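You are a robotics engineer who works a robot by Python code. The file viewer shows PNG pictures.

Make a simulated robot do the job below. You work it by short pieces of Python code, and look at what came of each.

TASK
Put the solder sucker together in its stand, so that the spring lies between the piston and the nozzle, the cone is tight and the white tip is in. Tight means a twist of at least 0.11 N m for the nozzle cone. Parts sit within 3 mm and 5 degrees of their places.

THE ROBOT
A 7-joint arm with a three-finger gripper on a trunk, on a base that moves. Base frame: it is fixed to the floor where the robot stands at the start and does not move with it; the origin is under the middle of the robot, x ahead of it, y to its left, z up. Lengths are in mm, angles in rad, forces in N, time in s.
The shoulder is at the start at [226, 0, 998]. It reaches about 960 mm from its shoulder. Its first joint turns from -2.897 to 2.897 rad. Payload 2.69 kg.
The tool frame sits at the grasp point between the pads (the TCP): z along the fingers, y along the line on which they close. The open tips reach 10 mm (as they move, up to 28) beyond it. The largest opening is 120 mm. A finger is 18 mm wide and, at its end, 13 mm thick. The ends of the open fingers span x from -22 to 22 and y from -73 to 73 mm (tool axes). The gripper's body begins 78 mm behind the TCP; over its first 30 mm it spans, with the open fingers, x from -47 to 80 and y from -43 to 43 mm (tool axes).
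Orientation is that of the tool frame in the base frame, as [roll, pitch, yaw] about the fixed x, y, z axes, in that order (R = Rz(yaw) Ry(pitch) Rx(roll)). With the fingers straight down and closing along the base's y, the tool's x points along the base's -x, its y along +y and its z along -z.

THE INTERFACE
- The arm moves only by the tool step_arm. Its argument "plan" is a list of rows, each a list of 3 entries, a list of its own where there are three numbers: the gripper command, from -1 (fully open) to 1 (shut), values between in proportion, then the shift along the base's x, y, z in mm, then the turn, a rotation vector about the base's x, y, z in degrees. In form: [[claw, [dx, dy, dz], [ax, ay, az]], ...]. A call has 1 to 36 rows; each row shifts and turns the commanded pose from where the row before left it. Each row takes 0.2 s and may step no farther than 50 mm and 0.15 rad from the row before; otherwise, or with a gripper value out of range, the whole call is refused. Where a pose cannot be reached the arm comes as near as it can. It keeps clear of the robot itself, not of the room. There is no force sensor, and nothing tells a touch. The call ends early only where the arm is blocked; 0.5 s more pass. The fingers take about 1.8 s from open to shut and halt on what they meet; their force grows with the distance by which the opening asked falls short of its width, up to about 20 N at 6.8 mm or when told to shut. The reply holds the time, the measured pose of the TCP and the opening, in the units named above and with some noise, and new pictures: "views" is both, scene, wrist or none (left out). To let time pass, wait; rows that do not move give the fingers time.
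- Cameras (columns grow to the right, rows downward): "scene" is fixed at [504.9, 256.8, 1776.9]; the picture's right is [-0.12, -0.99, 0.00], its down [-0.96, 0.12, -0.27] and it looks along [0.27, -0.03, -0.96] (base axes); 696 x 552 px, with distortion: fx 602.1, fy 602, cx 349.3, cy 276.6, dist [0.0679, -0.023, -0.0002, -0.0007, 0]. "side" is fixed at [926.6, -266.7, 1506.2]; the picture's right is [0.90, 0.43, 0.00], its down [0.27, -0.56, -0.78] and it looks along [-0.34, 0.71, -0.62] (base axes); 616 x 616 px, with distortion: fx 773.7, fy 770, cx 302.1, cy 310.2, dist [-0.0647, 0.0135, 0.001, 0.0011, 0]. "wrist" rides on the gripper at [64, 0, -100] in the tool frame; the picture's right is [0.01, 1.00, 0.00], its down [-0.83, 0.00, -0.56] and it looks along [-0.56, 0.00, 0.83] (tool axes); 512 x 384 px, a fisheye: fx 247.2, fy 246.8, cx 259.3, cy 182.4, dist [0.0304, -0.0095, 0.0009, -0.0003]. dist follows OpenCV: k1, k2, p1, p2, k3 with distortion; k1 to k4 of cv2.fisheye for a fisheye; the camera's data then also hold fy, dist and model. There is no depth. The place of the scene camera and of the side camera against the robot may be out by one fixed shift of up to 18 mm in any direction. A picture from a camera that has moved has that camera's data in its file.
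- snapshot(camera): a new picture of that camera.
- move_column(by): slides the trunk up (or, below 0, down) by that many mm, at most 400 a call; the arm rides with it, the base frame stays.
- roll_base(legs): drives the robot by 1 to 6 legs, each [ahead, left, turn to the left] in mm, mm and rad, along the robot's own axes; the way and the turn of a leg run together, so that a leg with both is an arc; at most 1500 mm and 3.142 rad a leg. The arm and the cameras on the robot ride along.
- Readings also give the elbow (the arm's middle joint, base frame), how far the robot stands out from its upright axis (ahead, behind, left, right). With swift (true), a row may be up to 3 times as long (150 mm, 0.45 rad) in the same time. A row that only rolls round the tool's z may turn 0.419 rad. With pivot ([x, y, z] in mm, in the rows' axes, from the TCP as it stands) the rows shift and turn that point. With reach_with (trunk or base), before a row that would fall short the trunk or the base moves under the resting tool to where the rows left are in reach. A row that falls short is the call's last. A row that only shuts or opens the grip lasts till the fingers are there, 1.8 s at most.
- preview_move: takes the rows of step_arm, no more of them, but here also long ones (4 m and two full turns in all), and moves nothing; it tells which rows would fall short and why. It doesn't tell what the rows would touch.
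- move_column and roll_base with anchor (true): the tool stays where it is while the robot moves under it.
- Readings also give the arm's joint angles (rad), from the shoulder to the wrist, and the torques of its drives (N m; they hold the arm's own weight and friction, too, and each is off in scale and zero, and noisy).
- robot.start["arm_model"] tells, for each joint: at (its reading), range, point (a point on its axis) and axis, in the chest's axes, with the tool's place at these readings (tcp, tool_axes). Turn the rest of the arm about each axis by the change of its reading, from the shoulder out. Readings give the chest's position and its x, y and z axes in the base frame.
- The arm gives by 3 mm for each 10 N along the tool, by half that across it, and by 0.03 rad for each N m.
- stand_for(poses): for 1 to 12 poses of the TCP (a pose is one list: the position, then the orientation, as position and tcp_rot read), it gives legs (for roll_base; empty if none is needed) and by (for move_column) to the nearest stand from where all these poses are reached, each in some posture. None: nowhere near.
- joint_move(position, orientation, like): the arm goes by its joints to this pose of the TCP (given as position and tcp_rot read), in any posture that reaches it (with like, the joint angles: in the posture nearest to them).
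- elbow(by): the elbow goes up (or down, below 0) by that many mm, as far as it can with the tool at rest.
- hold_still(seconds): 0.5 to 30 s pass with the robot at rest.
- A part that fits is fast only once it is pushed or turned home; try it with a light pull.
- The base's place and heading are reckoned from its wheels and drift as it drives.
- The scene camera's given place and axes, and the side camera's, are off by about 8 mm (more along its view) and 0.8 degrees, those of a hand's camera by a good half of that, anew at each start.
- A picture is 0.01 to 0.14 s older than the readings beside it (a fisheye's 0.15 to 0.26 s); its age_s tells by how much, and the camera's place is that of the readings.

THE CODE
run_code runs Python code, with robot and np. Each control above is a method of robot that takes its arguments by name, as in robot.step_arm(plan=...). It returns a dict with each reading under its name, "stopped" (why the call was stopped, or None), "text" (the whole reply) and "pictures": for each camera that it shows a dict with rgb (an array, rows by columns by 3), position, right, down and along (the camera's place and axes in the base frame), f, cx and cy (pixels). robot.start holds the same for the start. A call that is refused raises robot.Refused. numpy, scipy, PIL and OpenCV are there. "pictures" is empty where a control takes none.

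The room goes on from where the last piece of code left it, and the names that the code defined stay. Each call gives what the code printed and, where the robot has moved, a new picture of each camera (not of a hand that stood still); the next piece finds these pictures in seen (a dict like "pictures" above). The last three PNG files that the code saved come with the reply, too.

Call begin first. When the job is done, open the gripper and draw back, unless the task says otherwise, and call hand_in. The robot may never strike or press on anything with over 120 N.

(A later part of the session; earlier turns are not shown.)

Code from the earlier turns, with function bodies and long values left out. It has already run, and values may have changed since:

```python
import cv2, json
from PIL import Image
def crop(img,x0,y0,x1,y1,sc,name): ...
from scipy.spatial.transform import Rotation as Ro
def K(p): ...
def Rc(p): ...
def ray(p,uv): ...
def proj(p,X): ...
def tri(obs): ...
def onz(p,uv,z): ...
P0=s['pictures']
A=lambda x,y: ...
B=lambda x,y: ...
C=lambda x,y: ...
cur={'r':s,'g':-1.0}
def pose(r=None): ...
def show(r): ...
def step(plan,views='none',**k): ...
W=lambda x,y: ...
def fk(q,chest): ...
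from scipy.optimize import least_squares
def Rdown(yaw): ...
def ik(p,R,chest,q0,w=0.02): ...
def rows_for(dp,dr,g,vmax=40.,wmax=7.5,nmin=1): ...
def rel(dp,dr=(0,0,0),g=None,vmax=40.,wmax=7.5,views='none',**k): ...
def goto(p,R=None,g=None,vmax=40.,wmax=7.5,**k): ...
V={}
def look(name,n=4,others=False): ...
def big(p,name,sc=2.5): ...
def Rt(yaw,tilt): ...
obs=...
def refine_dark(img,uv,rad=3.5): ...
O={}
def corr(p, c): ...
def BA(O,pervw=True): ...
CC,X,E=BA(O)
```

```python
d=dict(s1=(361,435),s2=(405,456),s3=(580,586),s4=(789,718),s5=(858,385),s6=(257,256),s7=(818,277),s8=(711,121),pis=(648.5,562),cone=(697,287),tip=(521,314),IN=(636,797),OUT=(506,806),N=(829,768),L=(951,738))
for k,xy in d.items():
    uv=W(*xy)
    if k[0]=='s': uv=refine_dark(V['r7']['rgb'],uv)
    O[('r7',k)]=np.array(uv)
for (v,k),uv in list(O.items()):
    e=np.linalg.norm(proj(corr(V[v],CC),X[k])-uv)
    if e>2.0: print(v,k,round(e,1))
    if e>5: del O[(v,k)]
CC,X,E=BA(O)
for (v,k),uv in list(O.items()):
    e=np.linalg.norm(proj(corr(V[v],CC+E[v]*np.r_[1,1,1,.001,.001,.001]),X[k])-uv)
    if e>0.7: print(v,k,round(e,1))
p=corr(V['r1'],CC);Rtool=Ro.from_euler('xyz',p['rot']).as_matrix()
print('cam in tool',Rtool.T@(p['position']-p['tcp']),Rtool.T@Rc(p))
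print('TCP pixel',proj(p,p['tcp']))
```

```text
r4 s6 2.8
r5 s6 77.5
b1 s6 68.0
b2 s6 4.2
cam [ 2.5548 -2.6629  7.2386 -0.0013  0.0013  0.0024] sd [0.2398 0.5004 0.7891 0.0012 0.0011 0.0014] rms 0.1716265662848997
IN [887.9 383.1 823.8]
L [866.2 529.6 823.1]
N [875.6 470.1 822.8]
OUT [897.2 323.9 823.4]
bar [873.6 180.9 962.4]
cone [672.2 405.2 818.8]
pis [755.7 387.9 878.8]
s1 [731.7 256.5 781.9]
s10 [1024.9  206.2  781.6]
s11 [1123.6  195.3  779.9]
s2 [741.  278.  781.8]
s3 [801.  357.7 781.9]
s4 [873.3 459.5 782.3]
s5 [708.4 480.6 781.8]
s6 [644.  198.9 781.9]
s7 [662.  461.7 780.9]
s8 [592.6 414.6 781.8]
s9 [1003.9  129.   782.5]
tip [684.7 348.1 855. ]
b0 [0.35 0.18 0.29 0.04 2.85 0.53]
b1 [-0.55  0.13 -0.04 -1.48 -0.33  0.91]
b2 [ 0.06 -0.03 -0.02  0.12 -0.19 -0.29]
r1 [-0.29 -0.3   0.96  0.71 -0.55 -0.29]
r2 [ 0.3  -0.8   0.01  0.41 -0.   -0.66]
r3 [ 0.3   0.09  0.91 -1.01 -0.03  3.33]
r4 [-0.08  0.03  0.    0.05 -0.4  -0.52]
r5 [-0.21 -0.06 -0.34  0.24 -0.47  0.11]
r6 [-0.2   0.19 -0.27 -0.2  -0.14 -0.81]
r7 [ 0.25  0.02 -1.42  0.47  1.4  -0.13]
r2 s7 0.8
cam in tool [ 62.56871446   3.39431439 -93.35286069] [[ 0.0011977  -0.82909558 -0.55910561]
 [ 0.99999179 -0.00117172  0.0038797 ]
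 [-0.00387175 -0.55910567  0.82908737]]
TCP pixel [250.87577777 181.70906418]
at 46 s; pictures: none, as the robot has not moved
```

```python
def cam(v): 
    p=V[v] if isinstance(v,str) else v
    return corr(p,CC+(E[v]*np.r_[1,1,1,.001,.001,.001] if isinstance(v,str) and v in E else 0))
def toolcam(p):
    q=corr(p,CC);Rt_=Ro.from_euler('xyz',p['rot']).as_matrix()
    q['position']=Rt_.T@(q['position']-p['tcp']);R=Rt_.T@Rc(q);q['right'],q['down'],q['along']=R.T;return q
tc=toolcam(V['r1'])
def onplane(p,uv,ax,val):
    o,d=ray(p,uv);return (o+d*(val-o[ax])/d[ax]).round(1)
for xy,y in [((333,398),-60.1),((354,468),-60.1),((246,630),-60.1),((205,555),-60.1),((960,340),60.1),((938,418),60.1),((927,455),60.1),((909,518),60.1),((995,680),60.1),((1060,580),60.1),((1102,480),60.1)]:
    print(xy,onplane(tc,W(*xy),1,y))
def ortho(p,c,w=20,zlo=-40,zhi=15,s=10,grid=True,up=np.array([0,0,1.]),img=None):
    # picture on the upright plane through c that faces the camera
    c=np.array(c,float);n=c-p['position'];n-=up*(n@up);n/=np.linalg.norm(n);u=np.cross(n,up)
    a=np.arange(-w,w,1/s);b=np.arange(zhi,zlo,-1/s);aa,bb=np.meshgrid(a,b)
    P=c+aa[...,None]*u+bb[...,None]*up
    uv=proj(p,P.reshape(-1,3)).reshape(*aa.shape,2).astype(np.float32)
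    im=cv2.remap(p['rgb'] if img is None else img,uv[...,0],uv[...,1],cv2.INTER_CUBIC)
    if grid:
        for z in range(int(np.ceil((c@up+zlo)/5))*5,int(c@up+zhi),5):
            y=int((c@up+zhi-z)*s);cv2.line(im,(0,y),(12,y),(255,255,0),1);cv2.putText(im,str(z),(14,y+4),0,.4,(255,255,0),1)
        for x in range(-int(w)//5*5+5,int(w),5):
            cv2.line(im,(int((x+w)*s),0),(int((x+w)*s),12 if x else 30),(255,255,0),1);cv2.line(im,(int((x+w)*s),im.shape[0]-12),(int((x+w)*s),im.shape[0]),(255,255,0),1)
    return im
def topv(p,c,w=18,s=12,circ=()):
    c=np.array(c,float);a=np.arange(-w,w,1/s);aa,bb=np.meshgrid(a,a)
    P=c+np.stack([-bb,-aa,0*aa],-1)   # up=+x, left=+y
    uv=proj(p,P.reshape(-1,3)).reshape(*aa.shape,2).astype(np.float32)
    im=cv2.remap(p['rgb'],uv[...,0],uv[...,1],cv2.INTER_CUBIC)
    for r_ in circ:
        for t in np.arange(0,6.28,.2): cv2.circle(im,(int(round((w+r_*np.cos(t))*s)),int(round((w+r_*np.sin(t))*s))),1,(255,0,0),-1)
    cv2.circle(im,(int(w*s),int(w*s)),2,(255,0,0),-1)
    return im
def save(ims,name):
    h=max(i.shape[0] for i in ims);Image.fromarray(np.hstack([np.pad(i,((0,h-i.shape[0]),(0,2),(0,0))) for i in ims])).save(name)
p=cam('r6')
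sp=tri([(cam('r6'),W(791,372)),(cam('r4'),W(608,102)),(cam('r1'),W(797,315)),(cam('r5'),W(486,229))]);print('spring top',sp)
save([ortho(p,X['pis'],16,-65,20),ortho(p,X['cone'],20,-45,15),ortho(p,X['tip'],16,-35,10),ortho(p,sp[0],16,-80,12)],'a.png')
save([topv(cam('r5'),X['pis'],circ=[8]),topv(cam('b1'),X['bar'],circ=[8.5,10.5]),topv(cam('r1'),X['cone']-[0,0,12],circ=[13])],'b.png')
```

```text
(333, 398) [  8.3 -60.1   8.6]
(354, 468) [ -9.2 -60.1   8.8]
(246, 630) [ -6.3 -60.1 -40.3]
(205, 555) [  9.6 -60.1 -40. ]
(960, 340) [23.2 60.1  2.7]
(938, 418) [ 6.2 60.1  3.6]
(927, 455) [-2.6 60.1  3.8]
(909, 518) [-18.8  60.1   3.5]
(995, 680) [-16.1  60.1 -42.1]
(1060, 580) [  8.3  60.1 -43.4]
(1102, 480) [ 24.5  60.1 -42.2]
spring top (array([721.9, 432.8, 852.9]), [0.1, 0.2, 0.2, 0.3])
at 46 s; pictures: a.png, b.png
```

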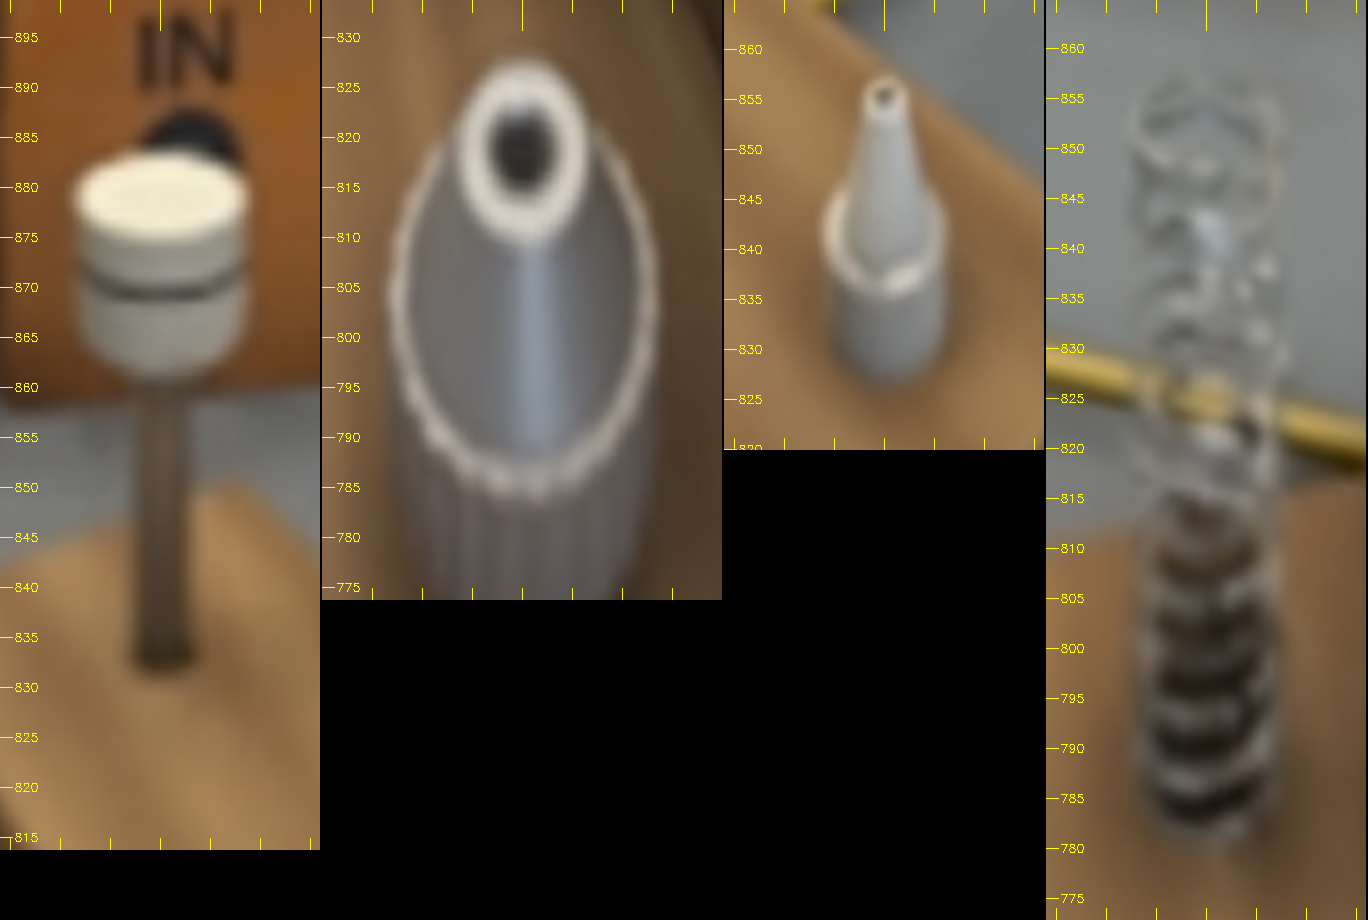

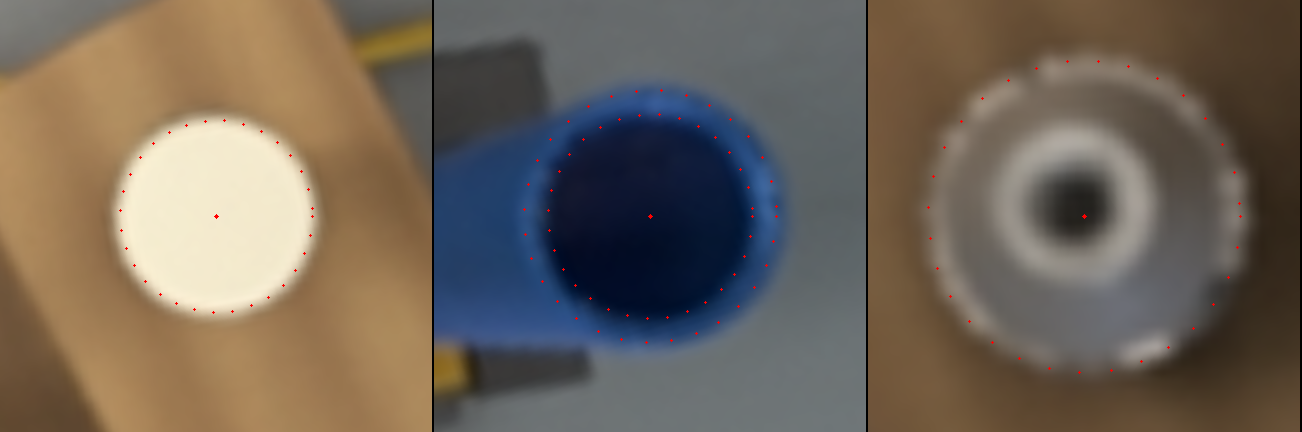

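```python
BG={}
for c in('scene','side'):
    p=dict(P0[c]);p['rgb']=np.median([V[v][c]['rgb'] for v in V],0).round().astype(np.uint8);BG[c]=p
for c in('scene','side'):
    im=cv2.resize(BG[c]['rgb'],None,fx=3,fy=3,interpolation=cv2.INTER_CUBIC)
    for k,x in X.items():
        u,v=(proj(BG[c],x)+.5)*3-.5; cv2.circle(im,(int(u),int(v)),2,(255,0,255),-1);cv2.putText(im,k,(int(u)+5,int(v)),0,.5,(255,0,255),1)
    Image.fromarray(im[200:1300,300:1600] if c=='scene' else im[850:,700:]).save(c+'.png')
print(V['b2']['side']['position'],P0['side']['position'])
```

```text
[ 926.5 -266.7 1506.2] [ 926.6 -266.7 1506.2]
at 46 s; pictures: scene.png, side.png
```

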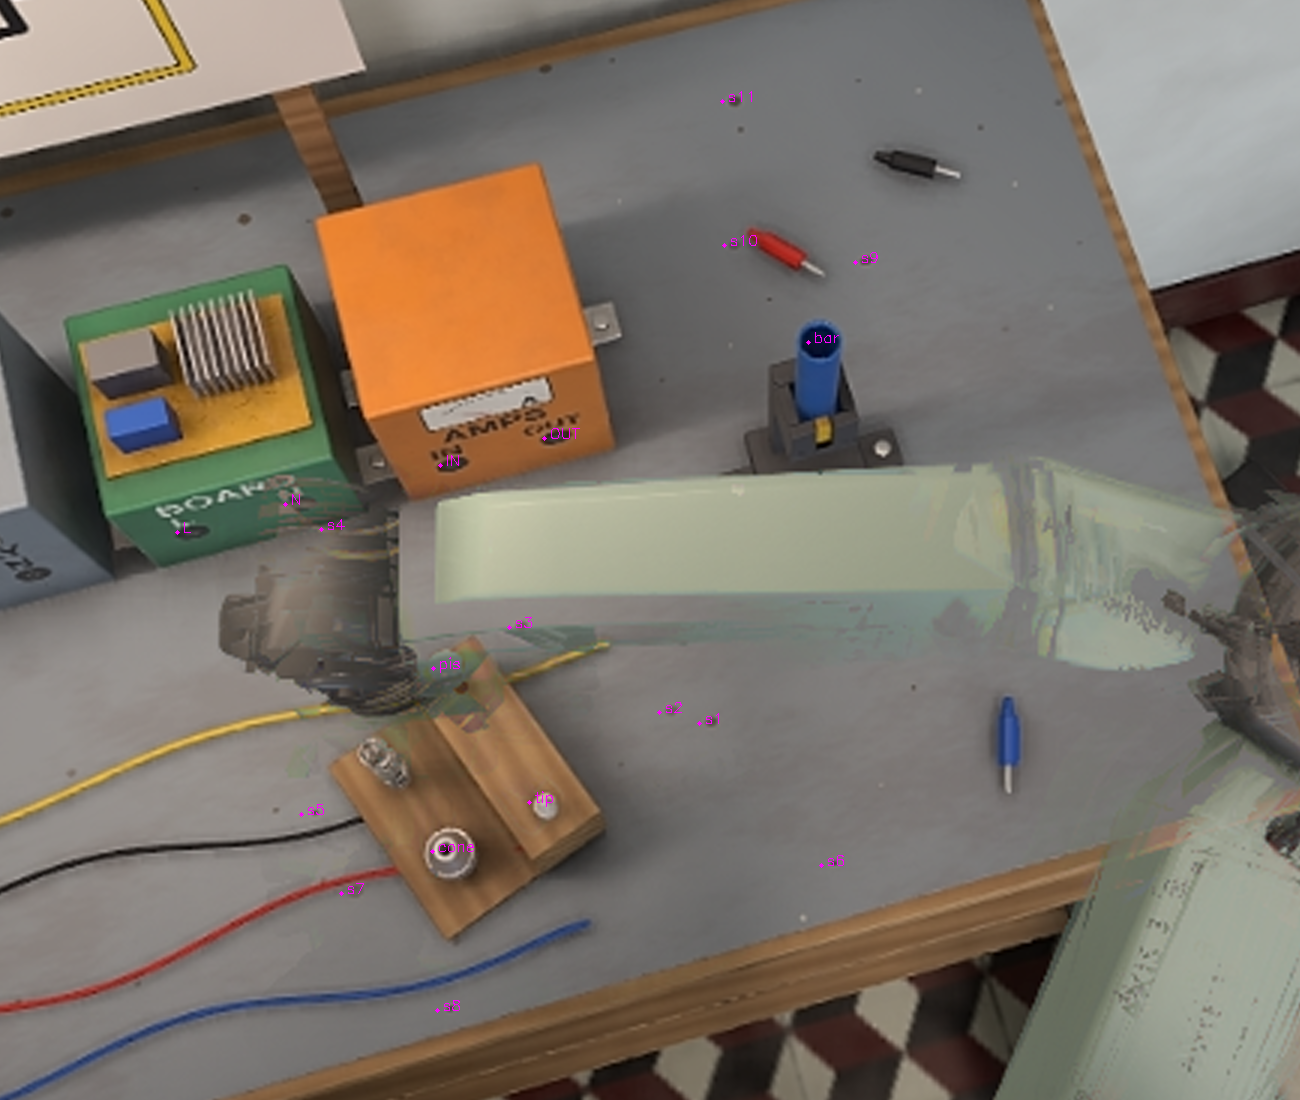

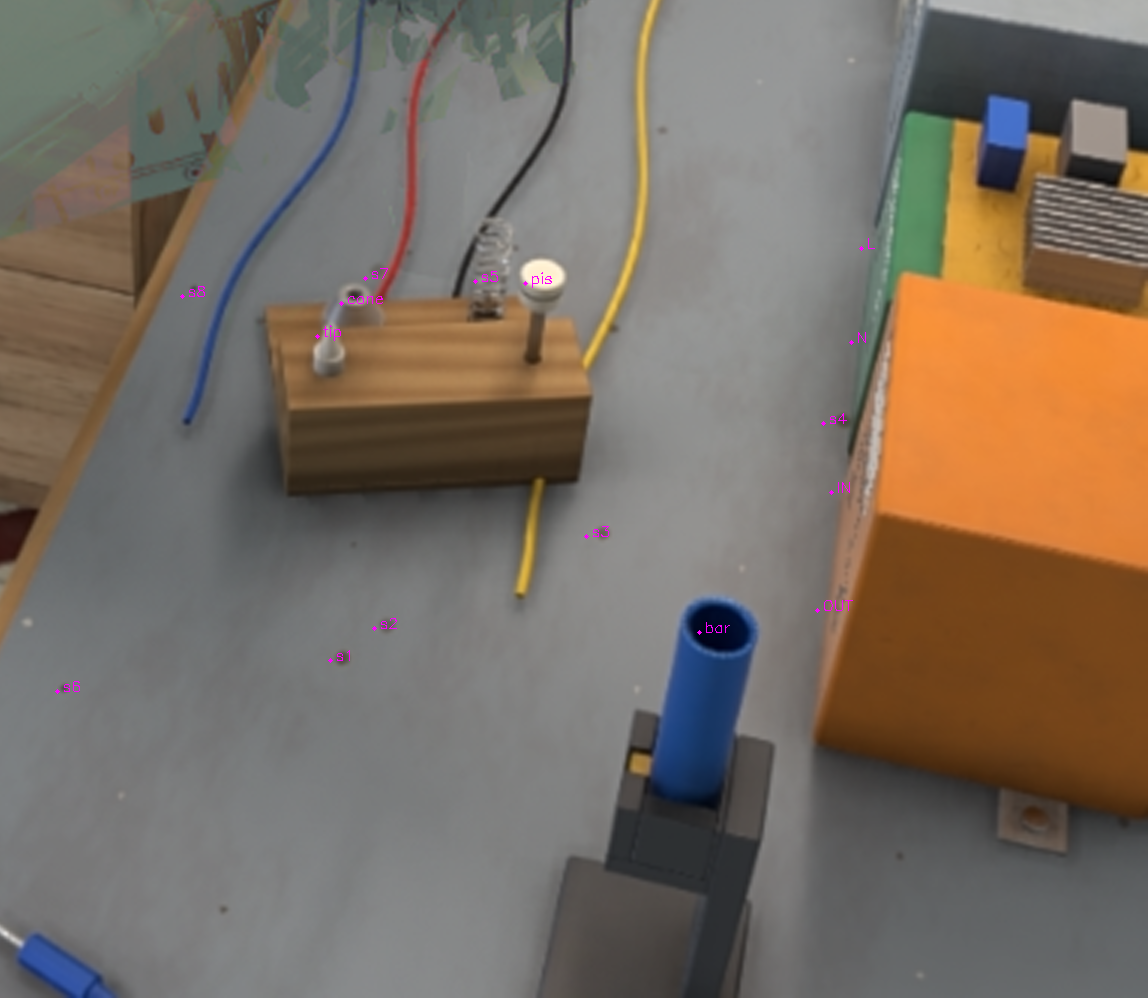

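```python
def refine_dark2(img,uv,rad=3.0,lim=2.5):
    g=cv2.cvtColor(img,cv2.COLOR_RGB2GRAY).astype(float); u,v=uv
    yy,xx=np.mgrid[:g.shape[0],:g.shape[1]]
    for _ in range(6):
        d=np.hypot(xx-u,yy-v); bg=np.median(g[(d>rad)&(d<rad+2)])
        w=np.clip(bg-g-3,0,None)*(d<=rad)
        if w.sum()<=0: return None
        u,v=(w*xx).sum()/w.sum(),(w*yy).sum()/w.sum()
    return np.array((u,v)) if np.hypot(u-uv[0],v-uv[1])<lim else None
FC={}
imS=np.mean([V[v]['scene']['rgb'] for v in('b0','b1','b2')],0).round().astype(np.uint8)
for c,img,off,keys,extra in [('scene',V['b2']['scene']['rgb'],(3.8,-0.3),['s1','s2','s3','s4','s5','s6','s7','s8','IN','OUT','N','L'],dict(bar=A(733,122),pis=A(236,555),cone=A(233,798))),('side',BG['side']['rgb'],(4.8,-1.2),['s1','s2','s3','s4','s6','s7','s8'],dict(bar=B(692,648),pis=B(457,178),cone=B(206,206)))]:
    o={}
    for k in keys:
        uv=refine_dark2(img,proj(BG[c],X[k])+off,rad=3 if k[0]=='s' else 5)
        if uv is not None:o[k]=uv
    if c=='scene':
        for k in('s9','s10','s11'):
            uv=refine_dark2(P0['scene']['rgb'],proj(BG[c],X[k])+off)
            if uv is not None:o[k]=uv
    o.update(extra)
    f=lambda x:np.r_[((proj(corr(BG[c],x),[X[k] for k in o])-np.array(list(o.values())))/.3).ravel(),x/np.r_[15,15,15,.015,.015,.015]]
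    r_=least_squares(f,np.zeros(6),loss='soft_l1',x_scale='jac');FC[c]=r_.x
    print(c,r_.x.round(4),{k:tuple((r_.fun[2*i:2*i+2]*.3).round(1).tolist()) for i,k in enumerate(o)})
def fx(p,c): return corr(p[c] if c in p else p,FC[c])
def G(op): return 1-op/60.
def grip(g,n=1):
    r=step([[g,[0,0,0],[0,0,0]]]*n); return r
goto([830,180,1020],Rdown(-80))
for op in(26,14,0):
    grip(G(op),2); look('g%d'%op,others=True); show(cur['r'])
save([cv2.resize(V['g%d'%op]['rgb'][90:370,170:350],None,fx=3,fy=3,interpolation=cv2.INTER_CUBIC) for op in(26,14,0)],'a.png')
save([ortho(fx(V['g%d'%op],'side'),V['g%d'%op]['tcp'],45,-50,60,s=6) for op in(26,14,0)],'b.png')
```

```text
scene [-1.1297  1.3632 -2.0453  0.0001 -0.0051  0.0015] {'s1': (-0.2, -0.0), 's2': (-0.0, 0.1), 's3': (-0.1, 0.1), 's5': (0.0, -0.3), 's6': (-0.2, 0.0), 's7': (0.1, 1.0), 's8': (0.1, -0.2), 'IN': (0.1, 1.0), 'OUT': (0.1, 0.7), 'N': (0.3, -0.4), 'L': (-0.3, -0.1), 's9': (0.1, 0.0), 's10': (0.3, -0.0), 's11': (-0.4, -0.2), 'bar': (0.0, -0.2), 'pis': (-0.2, -0.1), 'cone': (0.2, 0.1)}
side [ 2.0666  9.3033 15.7515  0.004  -0.0072 -0.0047] {'s1': (-0.1, -0.2), 's2': (-0.1, -0.0), 's3': (0.3, -0.1), 's8': (0.1, 0.1), 'bar': (0.1, 0.1), 'pis': (-0.1, 0.1), 'cone': (-0.1, 0.1)}
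t 50.7 pos [829.5, 181.0, 1021.8] rot [-3.14, -0.002, 1.75] open 26.5 stopped None
  q [0.998, 1.878, -1.218, 1.726, -1.196, 1.854, -0.909] tq [-0.14, 16.96, 8.8, -2.63, 0.08, -0.02, -0.06] elbow [577.9, -54.6, 1145.6]
t 52.0 pos [829.5, 181.0, 1021.8] rot [-3.14, -0.002, 1.75] open 14.6 stopped None
  q [0.998, 1.878, -1.218, 1.726, -1.196, 1.854, -0.909] tq [-0.26, 16.82, 9.17, -2.57, 0.09, -0.02, -0.16] elbow [577.9, -54.6, 1145.6]
t 53.3 pos [829.5, 181.0, 1021.8] rot [-3.14, -0.002, 1.75] open 0.0 stopped None
  q [0.998, 1.878, -1.218, 1.726, -1.196, 1.854, -0.909] tq [-0.58, 17.29, 8.64, -3.06, 0.14, 0.04, -0.11] elbow [577.9, -54.6, 1145.6]
at 53 s; pictures: scene, wrist, side, a.png, b.png
```

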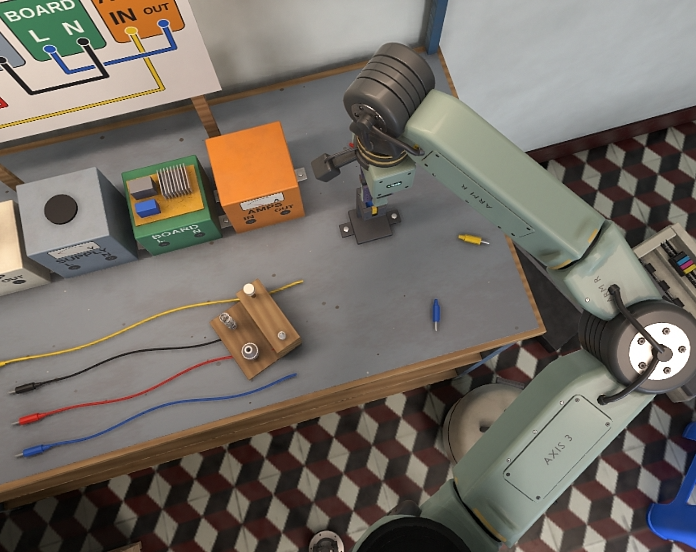

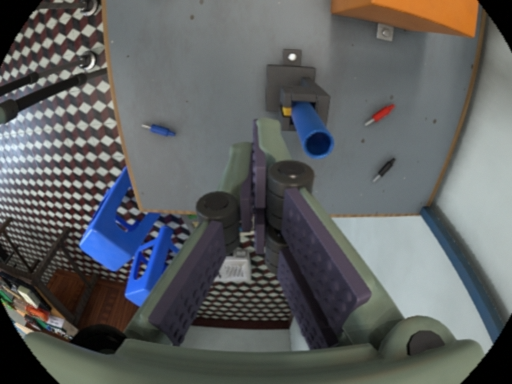

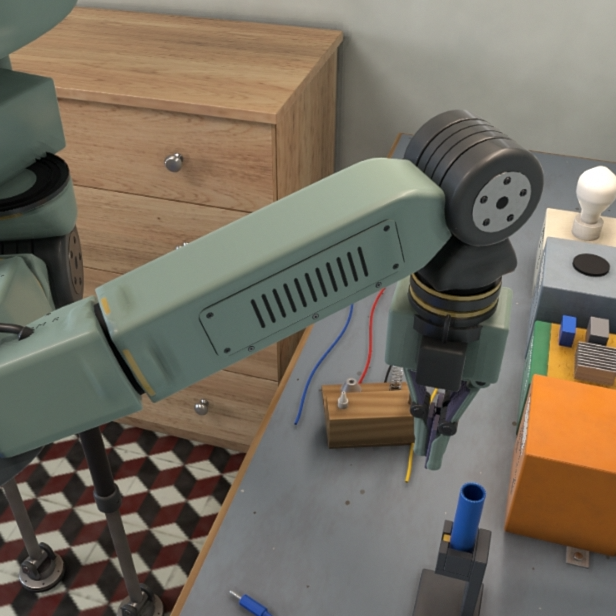

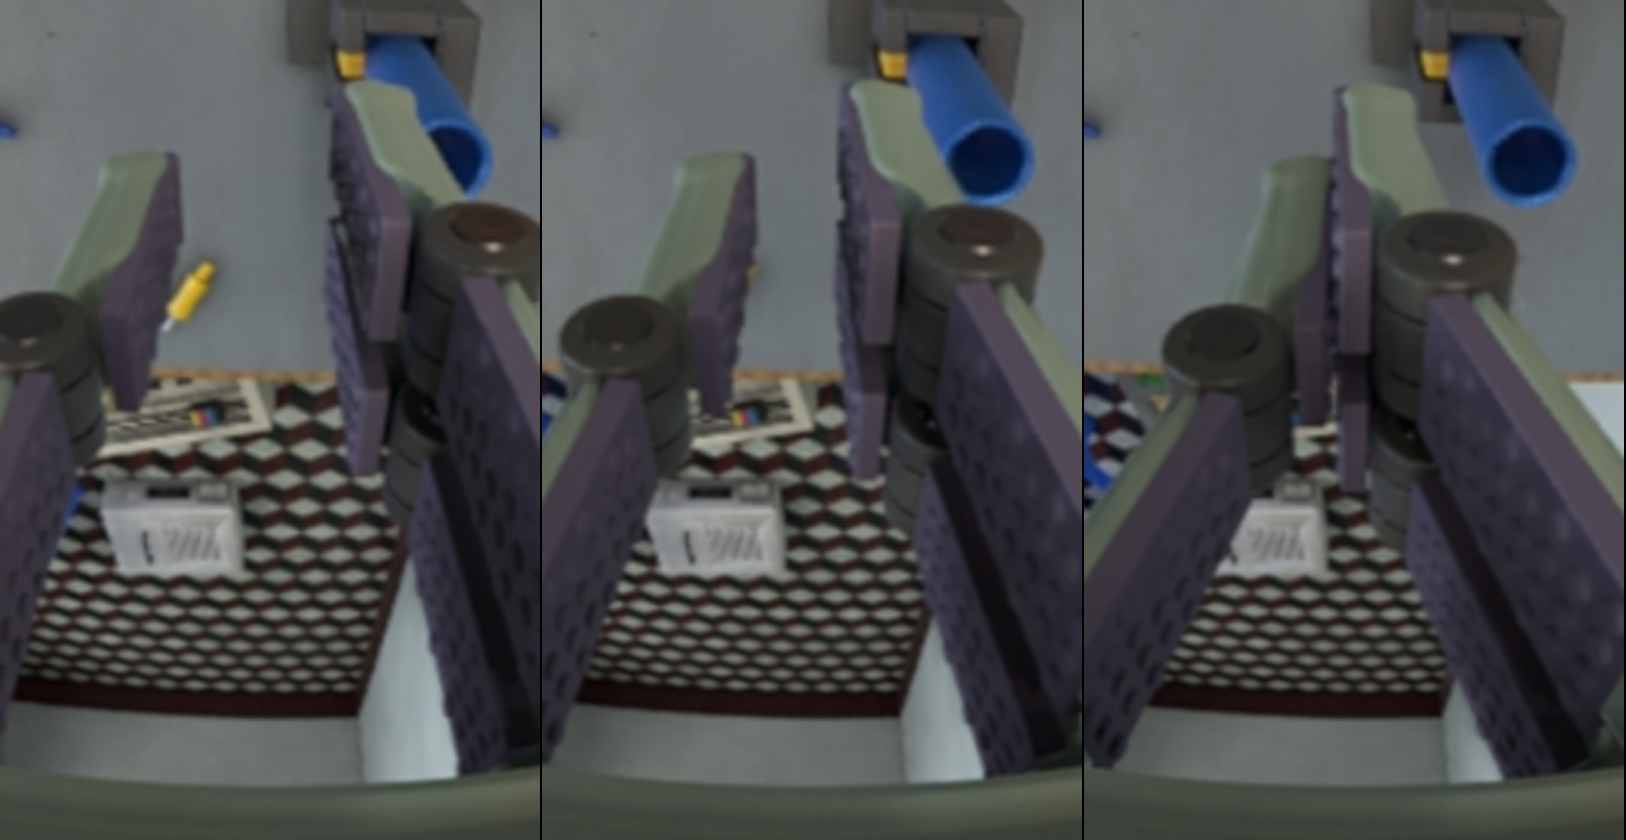

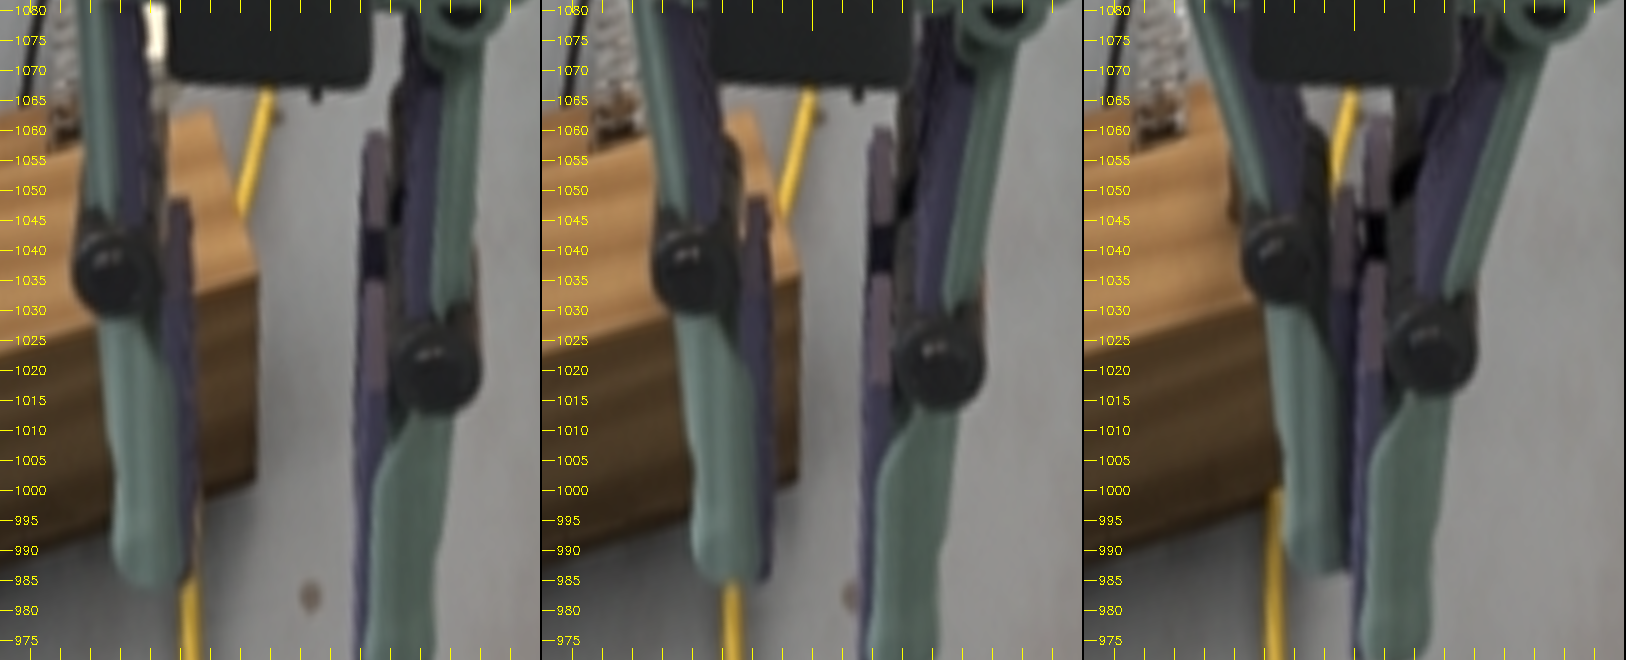

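```python
D=lambda x,y:(170+(x+.5)/3-.5,90+(y+.5)/3-.5)
tc=toolcam(V['g26'])
for z in(26,28):
  print(z,[onplane(tc,D(*xy),2,z).tolist() for xy in[(178,155),(183,240),(333,88),(326,225),(326,290)]])
def sidecam_tool(p,c='side'):
    q=fx(p,c);Rt_=Ro.from_euler('xyz',p['rot']).as_matrix()
    q['position']=Rt_.T@(q['position']-p['tcp']);R=Rt_.T@Rc(q);q['right'],q['down'],q['along']=R.T;return q
def planeview(p,o,u,v,ur,vr,s=10,marks=(),lines=()):
    a=np.arange(ur[0],ur[1],1/s);b=np.arange(vr[0],vr[1],1/s);aa,bb=np.meshgrid(a,b)
    P=np.array(o,float)+aa[...,None]*np.array(u)+bb[...,None]*np.array(v)
    uv=proj(p,P.reshape(-1,3)).reshape(*aa.shape,2).astype(np.float32)
    im=cv2.remap(p['rgb'],uv[...,0],uv[...,1],cv2.INTER_CUBIC)
    for t in range(int(np.ceil(vr[0]/5))*5,int(vr[1]),5):
        y=int((t-vr[0])*s);cv2.line(im,(0,y),(12,y),(255,255,0),1);cv2.putText(im,str(t),(14,y+4),0,.4,(255,255,0),1)
    for t in range(int(np.ceil(ur[0]/5))*5,int(ur[1]),5):
        x=int((t-ur[0])*s);cv2.line(im,(x,0),(x,12),(255,255,0),1);cv2.putText(im,str(t),(x-6,24),0,.4,(255,255,0),1)
    for m in marks: cv2.circle(im,(int(round((m[0]-ur[0])*s)),int(round((m[1]-vr[0])*s))),1,(255,0,0),-1)
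    return im
st=sidecam_tool(V['g26'])
save([planeview(tc,[0,0,28],[0,1,0],[-1,0,0],(-30,30),(-32,32)),planeview(st,[-9,0,0],[0,1,0],[0,0,1],(-30,30),(-10,54)),planeview(st,[-22,0,0],[0,1,0],[0,0,1],(-5,35),(-10,54))],'a.png')
```

```text
26 [[7.7, -13.8, 26.0], [-9.9, -13.9, 26.0], [20.2, 12.9, 26.0], [-6.5, 12.9, 26.0], [-21.2, 13.5, 26.0]]
28 [[6.8, -14.1, 28.0], [-11.1, -14.1, 28.0], [19.5, 13.1, 28.0], [-7.7, 13.0, 28.0], [-22.6, 13.7, 28.0]]
at 53 s; pictures: a.png
```

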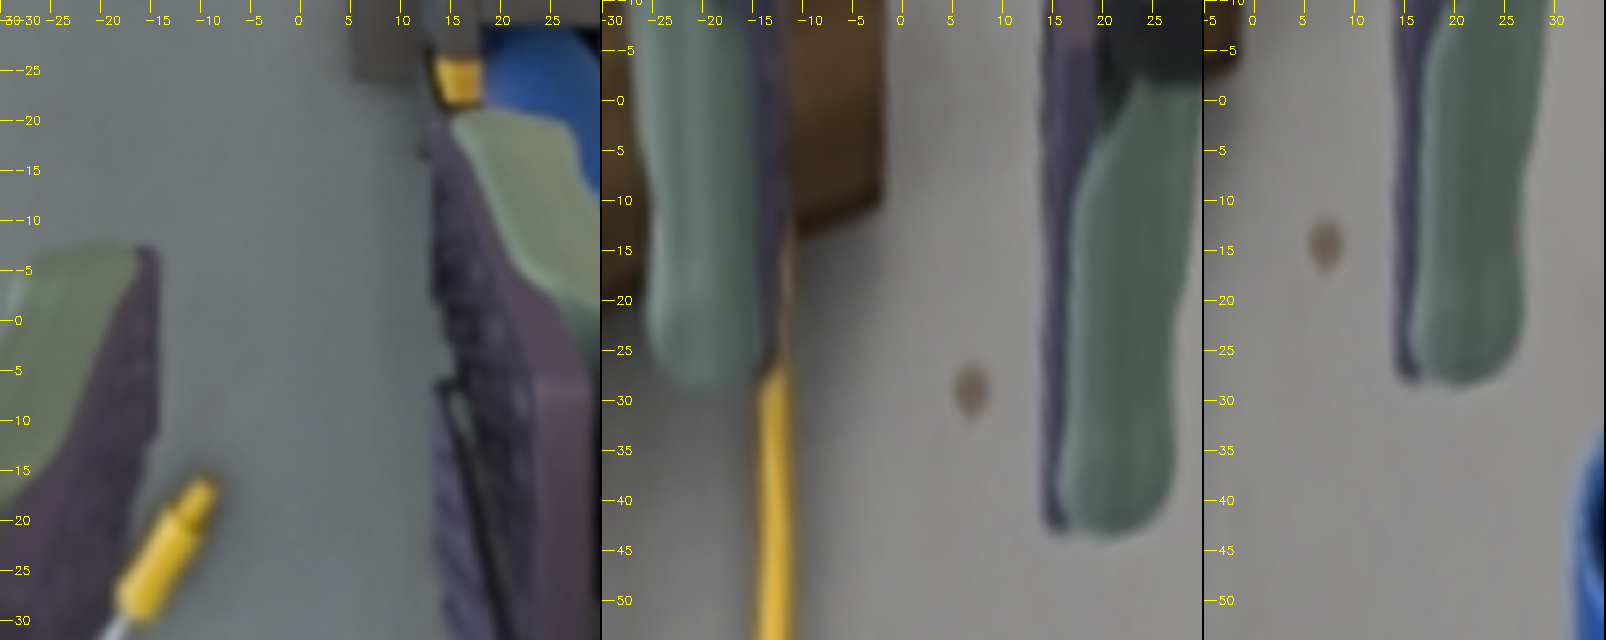

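```python
FX,FY,FZ=-1.1,-0.4,26.5
def tcp_for(pt,R,off): return np.array(pt,float)-R.apply(off)
def servo(p,R,tol=0.25,rtol=0.2,n=6,verbose=True,mask=(1,1,1),gain=1.0):
    for i in range(n):
        p0,Rr=pose();e=(np.array(p,float)-p0)*mask;er=np.degrees((R*Rr.inv()).as_rotvec())
        if verbose: print('   err',e.round(2),er.round(2))
        if np.linalg.norm(e)<tol and np.linalg.norm(er)<rtol: return True
        step(rows_for(e*gain,er*gain,cur['g'],10,3)+[[cur['g'],[0,0,0],[0,0,0]]])
    p0,Rr=pose();print('   final err',(np.array(p,float)-p0).round(2),np.degrees((R*Rr.inv()).as_rotvec()).round(2));return False
R80=Rdown(-80)
grip(G(36))
goto([760,380,1020],R80)
pp=tcp_for([755.7,387.9,900],R80,[FX,FY,FZ])
goto(pp,R80,vmax=25); servo(pp,R80)
for i in range(6):
    r=rel([0,0,10],vmax=5); print(np.array(r['position'])-pp,r['tcp_rot'],r['chest position'])
for i in range(6):
    r=rel([0,0,-10],vmax=5); print(np.array(r['position'])-pp,r['tcp_rot'],r['chest position'])
```

```text
err [-0.1   1.15 -0.2 ] [ 0.02 -0.09  0.25]
   err [-1.4   0.75  0.6 ] [-0.18  0.   -0.21]
   err [ 0.4  -1.55  0.1 ] [-0.18  0.   -0.21]
   err [ 1.5  -0.65 -0.2 ] [ 0.25 -0.11  0.36]
   err [-0.4   1.95  0.8 ] [-0.12  0.01 -0.27]
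   err [-1.8  -1.75  0.2 ] [-0.12  0.01 -0.27]
   final err [1.6  0.65 0.1 ] [0.28 0.08 0.25]
[-0.60291011 -0.5527478  10.7       ] [3.141, 0.005, 1.741] [265.4, 214.2, 1024.4]
[-0.80291011  0.4472522  20.7       ] [3.141, 0.005, 1.741] [265.3, 214.2, 1024.4]
[-0.10291011 -0.1527478  31.4       ] [3.141, 0.003, 1.741] [265.3, 214.2, 1024.4]
[-1.80291011 -0.8527478  40.1       ] [3.141, 0.005, 1.741] [265.4, 214.2, 1024.4]
[-1.50291011 -0.7527478  50.1       ] [3.141, 0.003, 1.741] [265.3, 214.2, 1024.4]
[-1.40291011 -0.6527478  61.3       ] [3.141, 0.005, 1.741] [265.3, 214.2, 1024.4]
[-4.10291011 -0.8527478  50.2       ] [3.141, 0.005, 1.741] [265.4, 214.2, 1024.4]
[-0.30291011  0.3472522  40.4       ] [3.141, 0.005, 1.741] [265.3, 214.2, 1024.4]
[-1.30291011 -1.0527478  29.4       ] [3.141, 0.003, 1.741] [265.4, 214.2, 1024.4]
[-1.50291011 -0.5527478  20.8       ] [-3.14, 0.005, 1.741] [265.4, 214.2, 1024.4]
[-1.30291011  1.3472522  11.4       ] [-3.14, 0.005, 1.738] [265.4, 214.2, 1024.4]
[-0.70291011  0.0472522  -0.1       ] [-3.138, 0.005, 1.741] [265.4, 214.2, 1024.4]
at 70 s; pictures: scene, wrist, side
```

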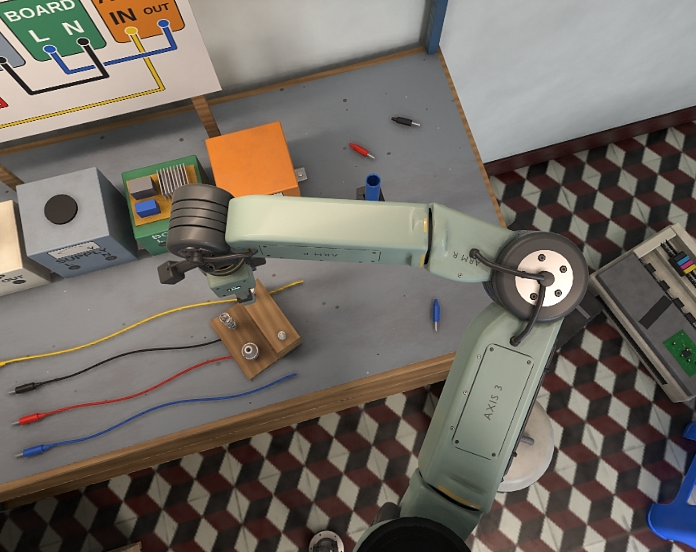

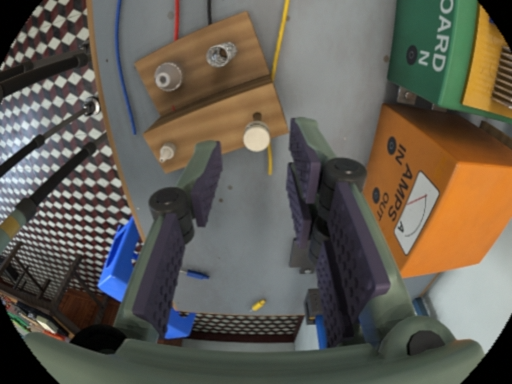

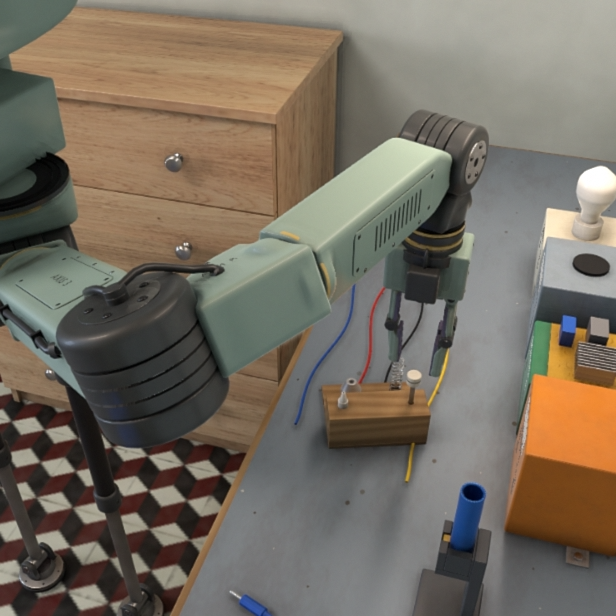

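```python
def rv(r): return np.degrees((pose(r)[1]*R80.inv()).as_rotvec()).round(2)
g=cur['g']
def T(label,plan):
    p0=pose()[0];r=step(plan);d=np.sum([x[1] for x in plan],0);print(label,'miss',(np.array(r['position'])-p0-d).round(2),'abs',(np.array(r['position'])-pp).round(2),rv(r),r['clock'])
for i in range(3): T('zero',[[g,[0,0,0],[0,0,0]]])
for i in range(5): T('0.1x',[[g,[0.1,0,0],[0,0,0]]])
for i in range(5): T('0.3x',[[g,[0.3,0,0],[0,0,0]]])
for i in range(4): T('-0.6x',[[g,[-0.6,0,0],[0,0,0]]])
for i in range(4): T('1z',[[g,[0,0,1.],[0,0,0]]])
for i in range(3): T('0.2z*10',[[g,[0,0,.2],[0,0,0]]]*10)
h=robot.hold_still(seconds=2);print(np.array(h['position'])-pp)
```

```text
zero miss [0.1 0.1 0.1] abs [-0.6   0.15  0.  ] [-0.3   0.04 -0.25] 70.3
zero miss [0.  0.  0.1] abs [-0.6   0.15  0.1 ] [-0.3   0.04 -0.25] 70.6
zero miss [0.  0.  0.1] abs [-0.6   0.15  0.2 ] [-0.3   0.04 -0.25] 70.9
0.1x miss [0. 0. 0.] abs [-0.5   0.15  0.2 ] [-0.3   0.04 -0.25] 71.2
0.1x miss [-0.1  0.   0. ] abs [-0.5   0.15  0.2 ] [-0.3   0.04 -0.25] 71.5
0.1x miss [-0.2  0.   0. ] abs [-0.6   0.15  0.2 ] [-0.3   0.04 -0.25] 71.8
0.1x miss [ 1.  -0.6 -0.4] abs [ 0.5  -0.45 -0.2 ] [-0.3   0.04 -0.25] 72.3
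0.1x miss [-1.   0.7 -0.5] abs [-0.4   0.25 -0.7 ] [-0.3   0.04 -0.25] 72.9
0.3x miss [-0.2  0.   0.1] abs [-0.3   0.25 -0.6 ] [-0.3   0.04 -0.25] 73.2
0.3x miss [0.2 0.3 1. ] abs [0.2  0.55 0.4 ] [-0.3   0.04 -0.25] 73.6
0.3x miss [-0.  -1.9  2.5] abs [ 0.5  -1.35  2.9 ] [-0.3   0.04 -0.25] 74.1
0.3x miss [ 0.4  0.5 -1.9] abs [ 1.2  -0.85  1.  ] [-0.3   0.04 -0.25] 74.8
0.3x miss [-0.3  0.   0.2] abs [ 1.2  -0.85  1.2 ] [-0.3   0.04 -0.25] 75.0
-0.6x miss [0.5 0.  0. ] abs [ 1.1  -0.85  1.2 ] [-0.3   0.04 -0.25] 75.3
-0.6x miss [-0.4  0.9 -0.3] abs [0.1  0.05 0.9 ] [-0.3   0.04 -0.25] 75.8
-0.6x miss [0.6 0.  0. ] abs [0.1  0.05 0.9 ] [-0.3   0.04 -0.25] 76.1
-0.6x miss [-0.6  0.6 -0.5] abs [-1.1   0.65  0.4 ] [-0.3   0.04 -0.25] 76.8
1z miss [ 0.  -2.1 -0.5] abs [-1.1  -1.45  0.9 ] [-0.3   0.04 -0.25] 77.2
1z miss [-0.5  1.1  1.6] abs [-1.6  -0.35  3.5 ] [-0.3   0.04 -0.25] 77.9
1z miss [1.6 0.3 0.1] abs [-0.   -0.05  4.6 ] [-0.3   0.04 -0.25] 78.3
1z miss [-1.9 -0.6  0.5] abs [-1.9  -0.65  6.1 ] [-0.3   0.04 -0.25] 78.9
0.2z*10 miss [ 1.7  0.1 -1.9] abs [-0.2  -0.55  6.2 ] [-0.3   0.04 -0.25] 81.0
0.2z*10 miss [-1.9  0.  -0.1] abs [-2.1  -0.55  8.1 ] [-0.3   0.04 -0.25] 83.3
0.2z*10 miss [0.4 0.8 0.1] abs [-1.7   0.25 10.2 ] [-0.3   0.04 -0.25] 85.5
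[-1.70291011  0.2472522  10.2       ]
at 88 s; pictures: scene, wrist, side
```

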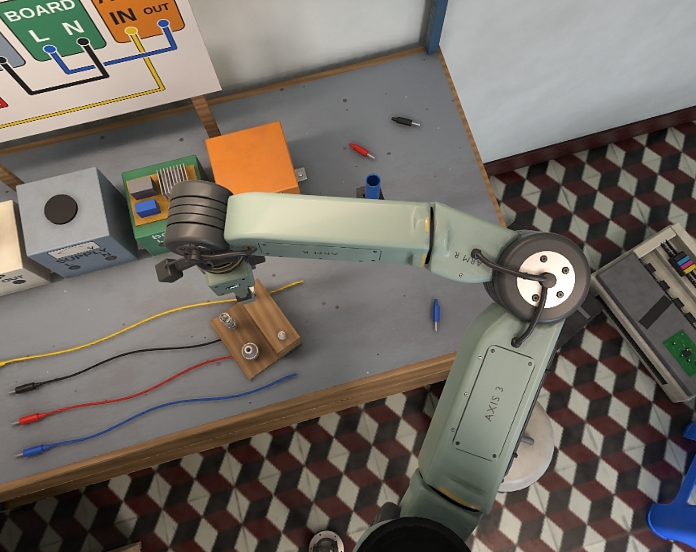

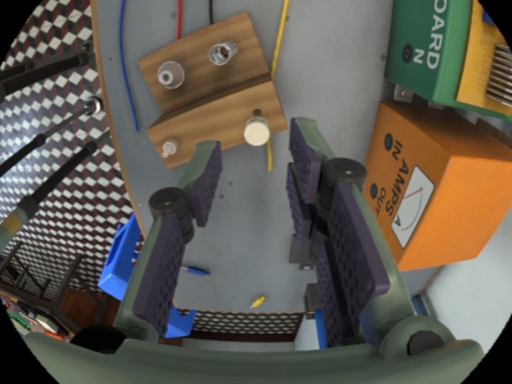

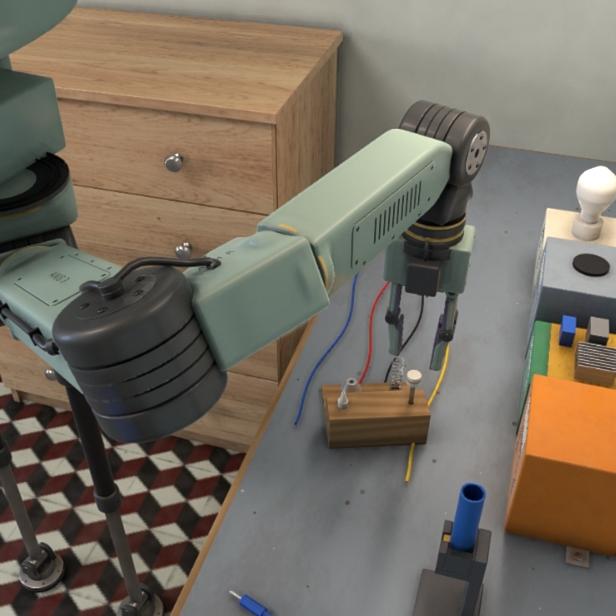

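```python
for by in(-3,-3,-1,-5,2,10):
    p0=pose()[0];r=robot.move_column(by=by);cur['r']=r
    print(by,(np.array(r['position'])-p0).round(2),rv(r),r['chest position'],r['joint angles'],r['trunk travel left (down, up)'],r['clock'],r['stopped'])
T('zero',[[g,[0,0,0],[0,0,0]]])
```

```text
-3 [-0.4 -0.4 -2.2] [-0.24  0.05 -0.25] [266.1, 213.5, 1019.2] [0.637, 1.916, -1.382, 1.981, -1.18, 1.6, -0.354] [-597.0, 16.0] 88.3 None
-3 [ 0.4  0.1 -3.3] [-0.3   0.04 -0.25] [266.2, 213.5, 1019.3] [0.637, 1.913, -1.388, 1.984, -1.185, 1.599, -0.353] [-594.0, 19.0] 88.8 None
-1 [ 0.1  0.9 -0.1] [-0.3   0.04 -0.25] [266.2, 213.5, 1019.3] [0.637, 1.911, -1.391, 1.986, -1.187, 1.595, -0.353] [-593.0, 20.0] 89.5 None
-5 [ 0.1 -1.7 -5.4] [-0.3   0.04 -0.25] [264.2, 213.1, 1011.5] [0.635, 1.908, -1.384, 1.984, -1.189, 1.602, -0.351] [-588.0, 25.0] 90.2 None
2 [1.2 1.4 0.9] [-0.3   0.04 -0.25] [264.3, 213.1, 1011.5] [0.635, 1.909, -1.382, 1.983, -1.185, 1.604, -0.351] [-590.0, 23.0] 90.9 None
10 [-0.3 -1.1  9.8] [-0.3   0.04 -0.25] [265.8, 213.4, 1021.4] [0.635, 1.911, -1.379, 1.981, -1.183, 1.607, -0.353] [-600.0, 13.0] 91.6 None
zero miss [0.  0.1 0.4] abs [-0.6  -0.45 10.3 ] [-0.3   0.04 -0.25] 91.9
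at 92 s; pictures: scene, wrist, side
```

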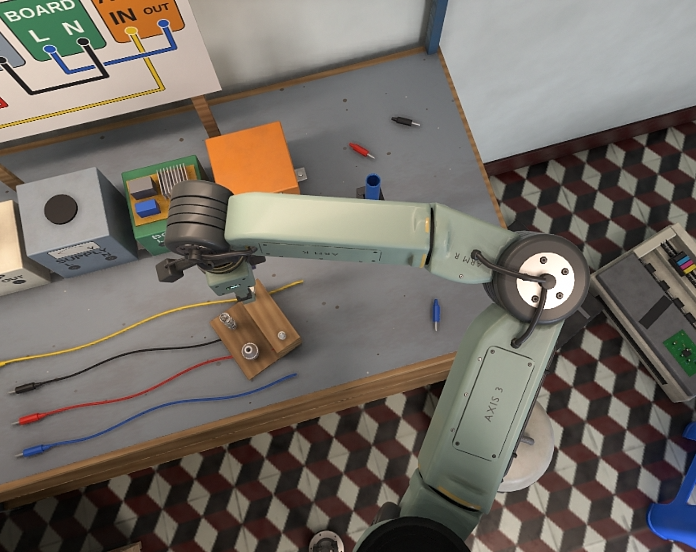

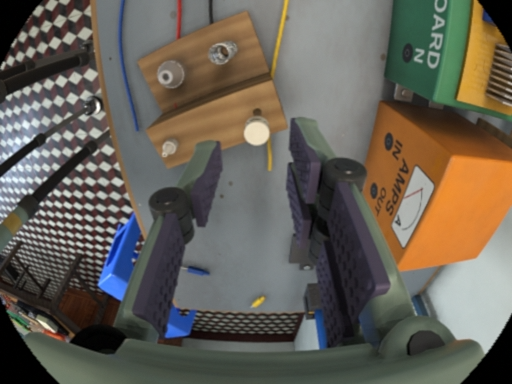

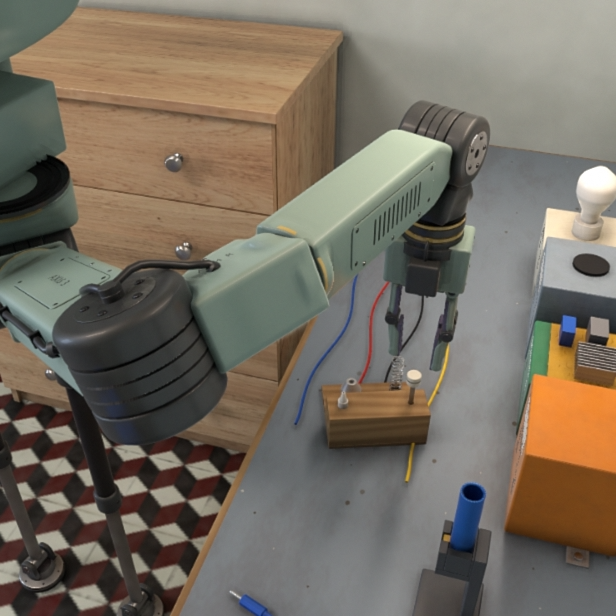

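```python
cur['P']=pose()[0].copy();cur['R']=pose()[1];HIST=[]
def step(plan,views='none',**k):
    r=robot.step_arm(plan=plan,views=views,**k); cur['r']=r; cur['g']=plan[-1][0]
    for row in plan:
        cur['P']=cur['P']+np.array(row[1]);cur['R']=Ro.from_rotvec(row[2],degrees=True)*cur['R']
    if r['stopped']: print('STOPPED:',r['stopped'],r['text'])
    HIST.append((np.array(r['position'])-cur['P'],np.degrees((pose(r)[1]*cur['R'].inv()).as_rotvec())))
    return r
def goto(p,R=None,g=None,vmax=40.,wmax=7.5,**k):
    dr=np.zeros(3) if R is None else np.degrees((R*cur['R'].inv()).as_rotvec())
    return rel(np.array(p,float)-cur['P'],dr,g,vmax,wmax,**k)
def rebias(n):
    d=np.mean([h[0] for h in HIST[-n:]],0);e=np.mean([h[1] for h in HIST[-n:]],0)
    print('bias',d.round(2),e.round(2),'sd',np.std([h[0] for h in HIST[-n:]],0).round(2),np.std([h[1] for h in HIST[-n:]],0).round(2))
    cur['P']=cur['P']+d;cur['R']=Ro.from_rotvec(e,degrees=True)*cur['R']
for i in range(20):
    sg=1 if i%2==0 else -1
    step([[g,[0,0,3*sg],[0,0,2*sg]],[g,[0,0,0],[0,0,0]]]); print(HIST[-1][0].round(1),HIST[-1][1].round(2))
rebias(20)
```

```text
[-0.7 -0.1  0.1] [-0.11 -0.02  0.01]
[-0.7  0.   0.9] [-0.02  0.11  0.11]
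[-0.8  0.9  1. ] [-0.01  0.06 -0.4 ]
[ 0.4 -0.5  0. ] [-0.07  0.05  0.17]
[-0.1  1.5  0.6] [ 0.01 -0.06 -0.45]
[-0.1  1.   0.5] [ 0.02 -0.12  0.17]
[-0.3  1.1  1. ] [ 0.03  0.12 -0.45]
[-0.1  0.8  1. ] [ 0.12 -0.04  0.17]
[-0.3 -0.6  0.4] [-0.    0.   -0.34]
[-1.9  0.2  0.5] [-0.    0.    0.17]
[0.3 0.7 0.5] [ 0.06  0.01 -0.34]
[1.  0.4 1. ] [-0.    0.    0.11]
[0.5 0.  0.1] [-0.07  0.04 -0.22]
[-0.4  0.1  2.2] [0.06 0.01 0.06]
[-1.6 -1.1  1.1] [ 0.07 -0.04 -0.22]
[-0.4 -0.5  0.4] [ 0.01 -0.06 -0.11]
[-0.1  0.4  1.5] [-0.06 -0.01  0.01]
[-0.8 -0.2  1.2] [ 0.06  0.01 -0.06]
[-0.6  0.1 -0.6] [-0.07  0.04  0.01]
[-0.7 -0.7  0.6] [ 0.07 -0.05  0.06]
bias [-0.37  0.17  0.7 ] [ 0.01  0.   -0.08] sd [0.66 0.66 0.59] [0.06 0.06 0.22]
at 103 s; pictures: scene, wrist, side
```

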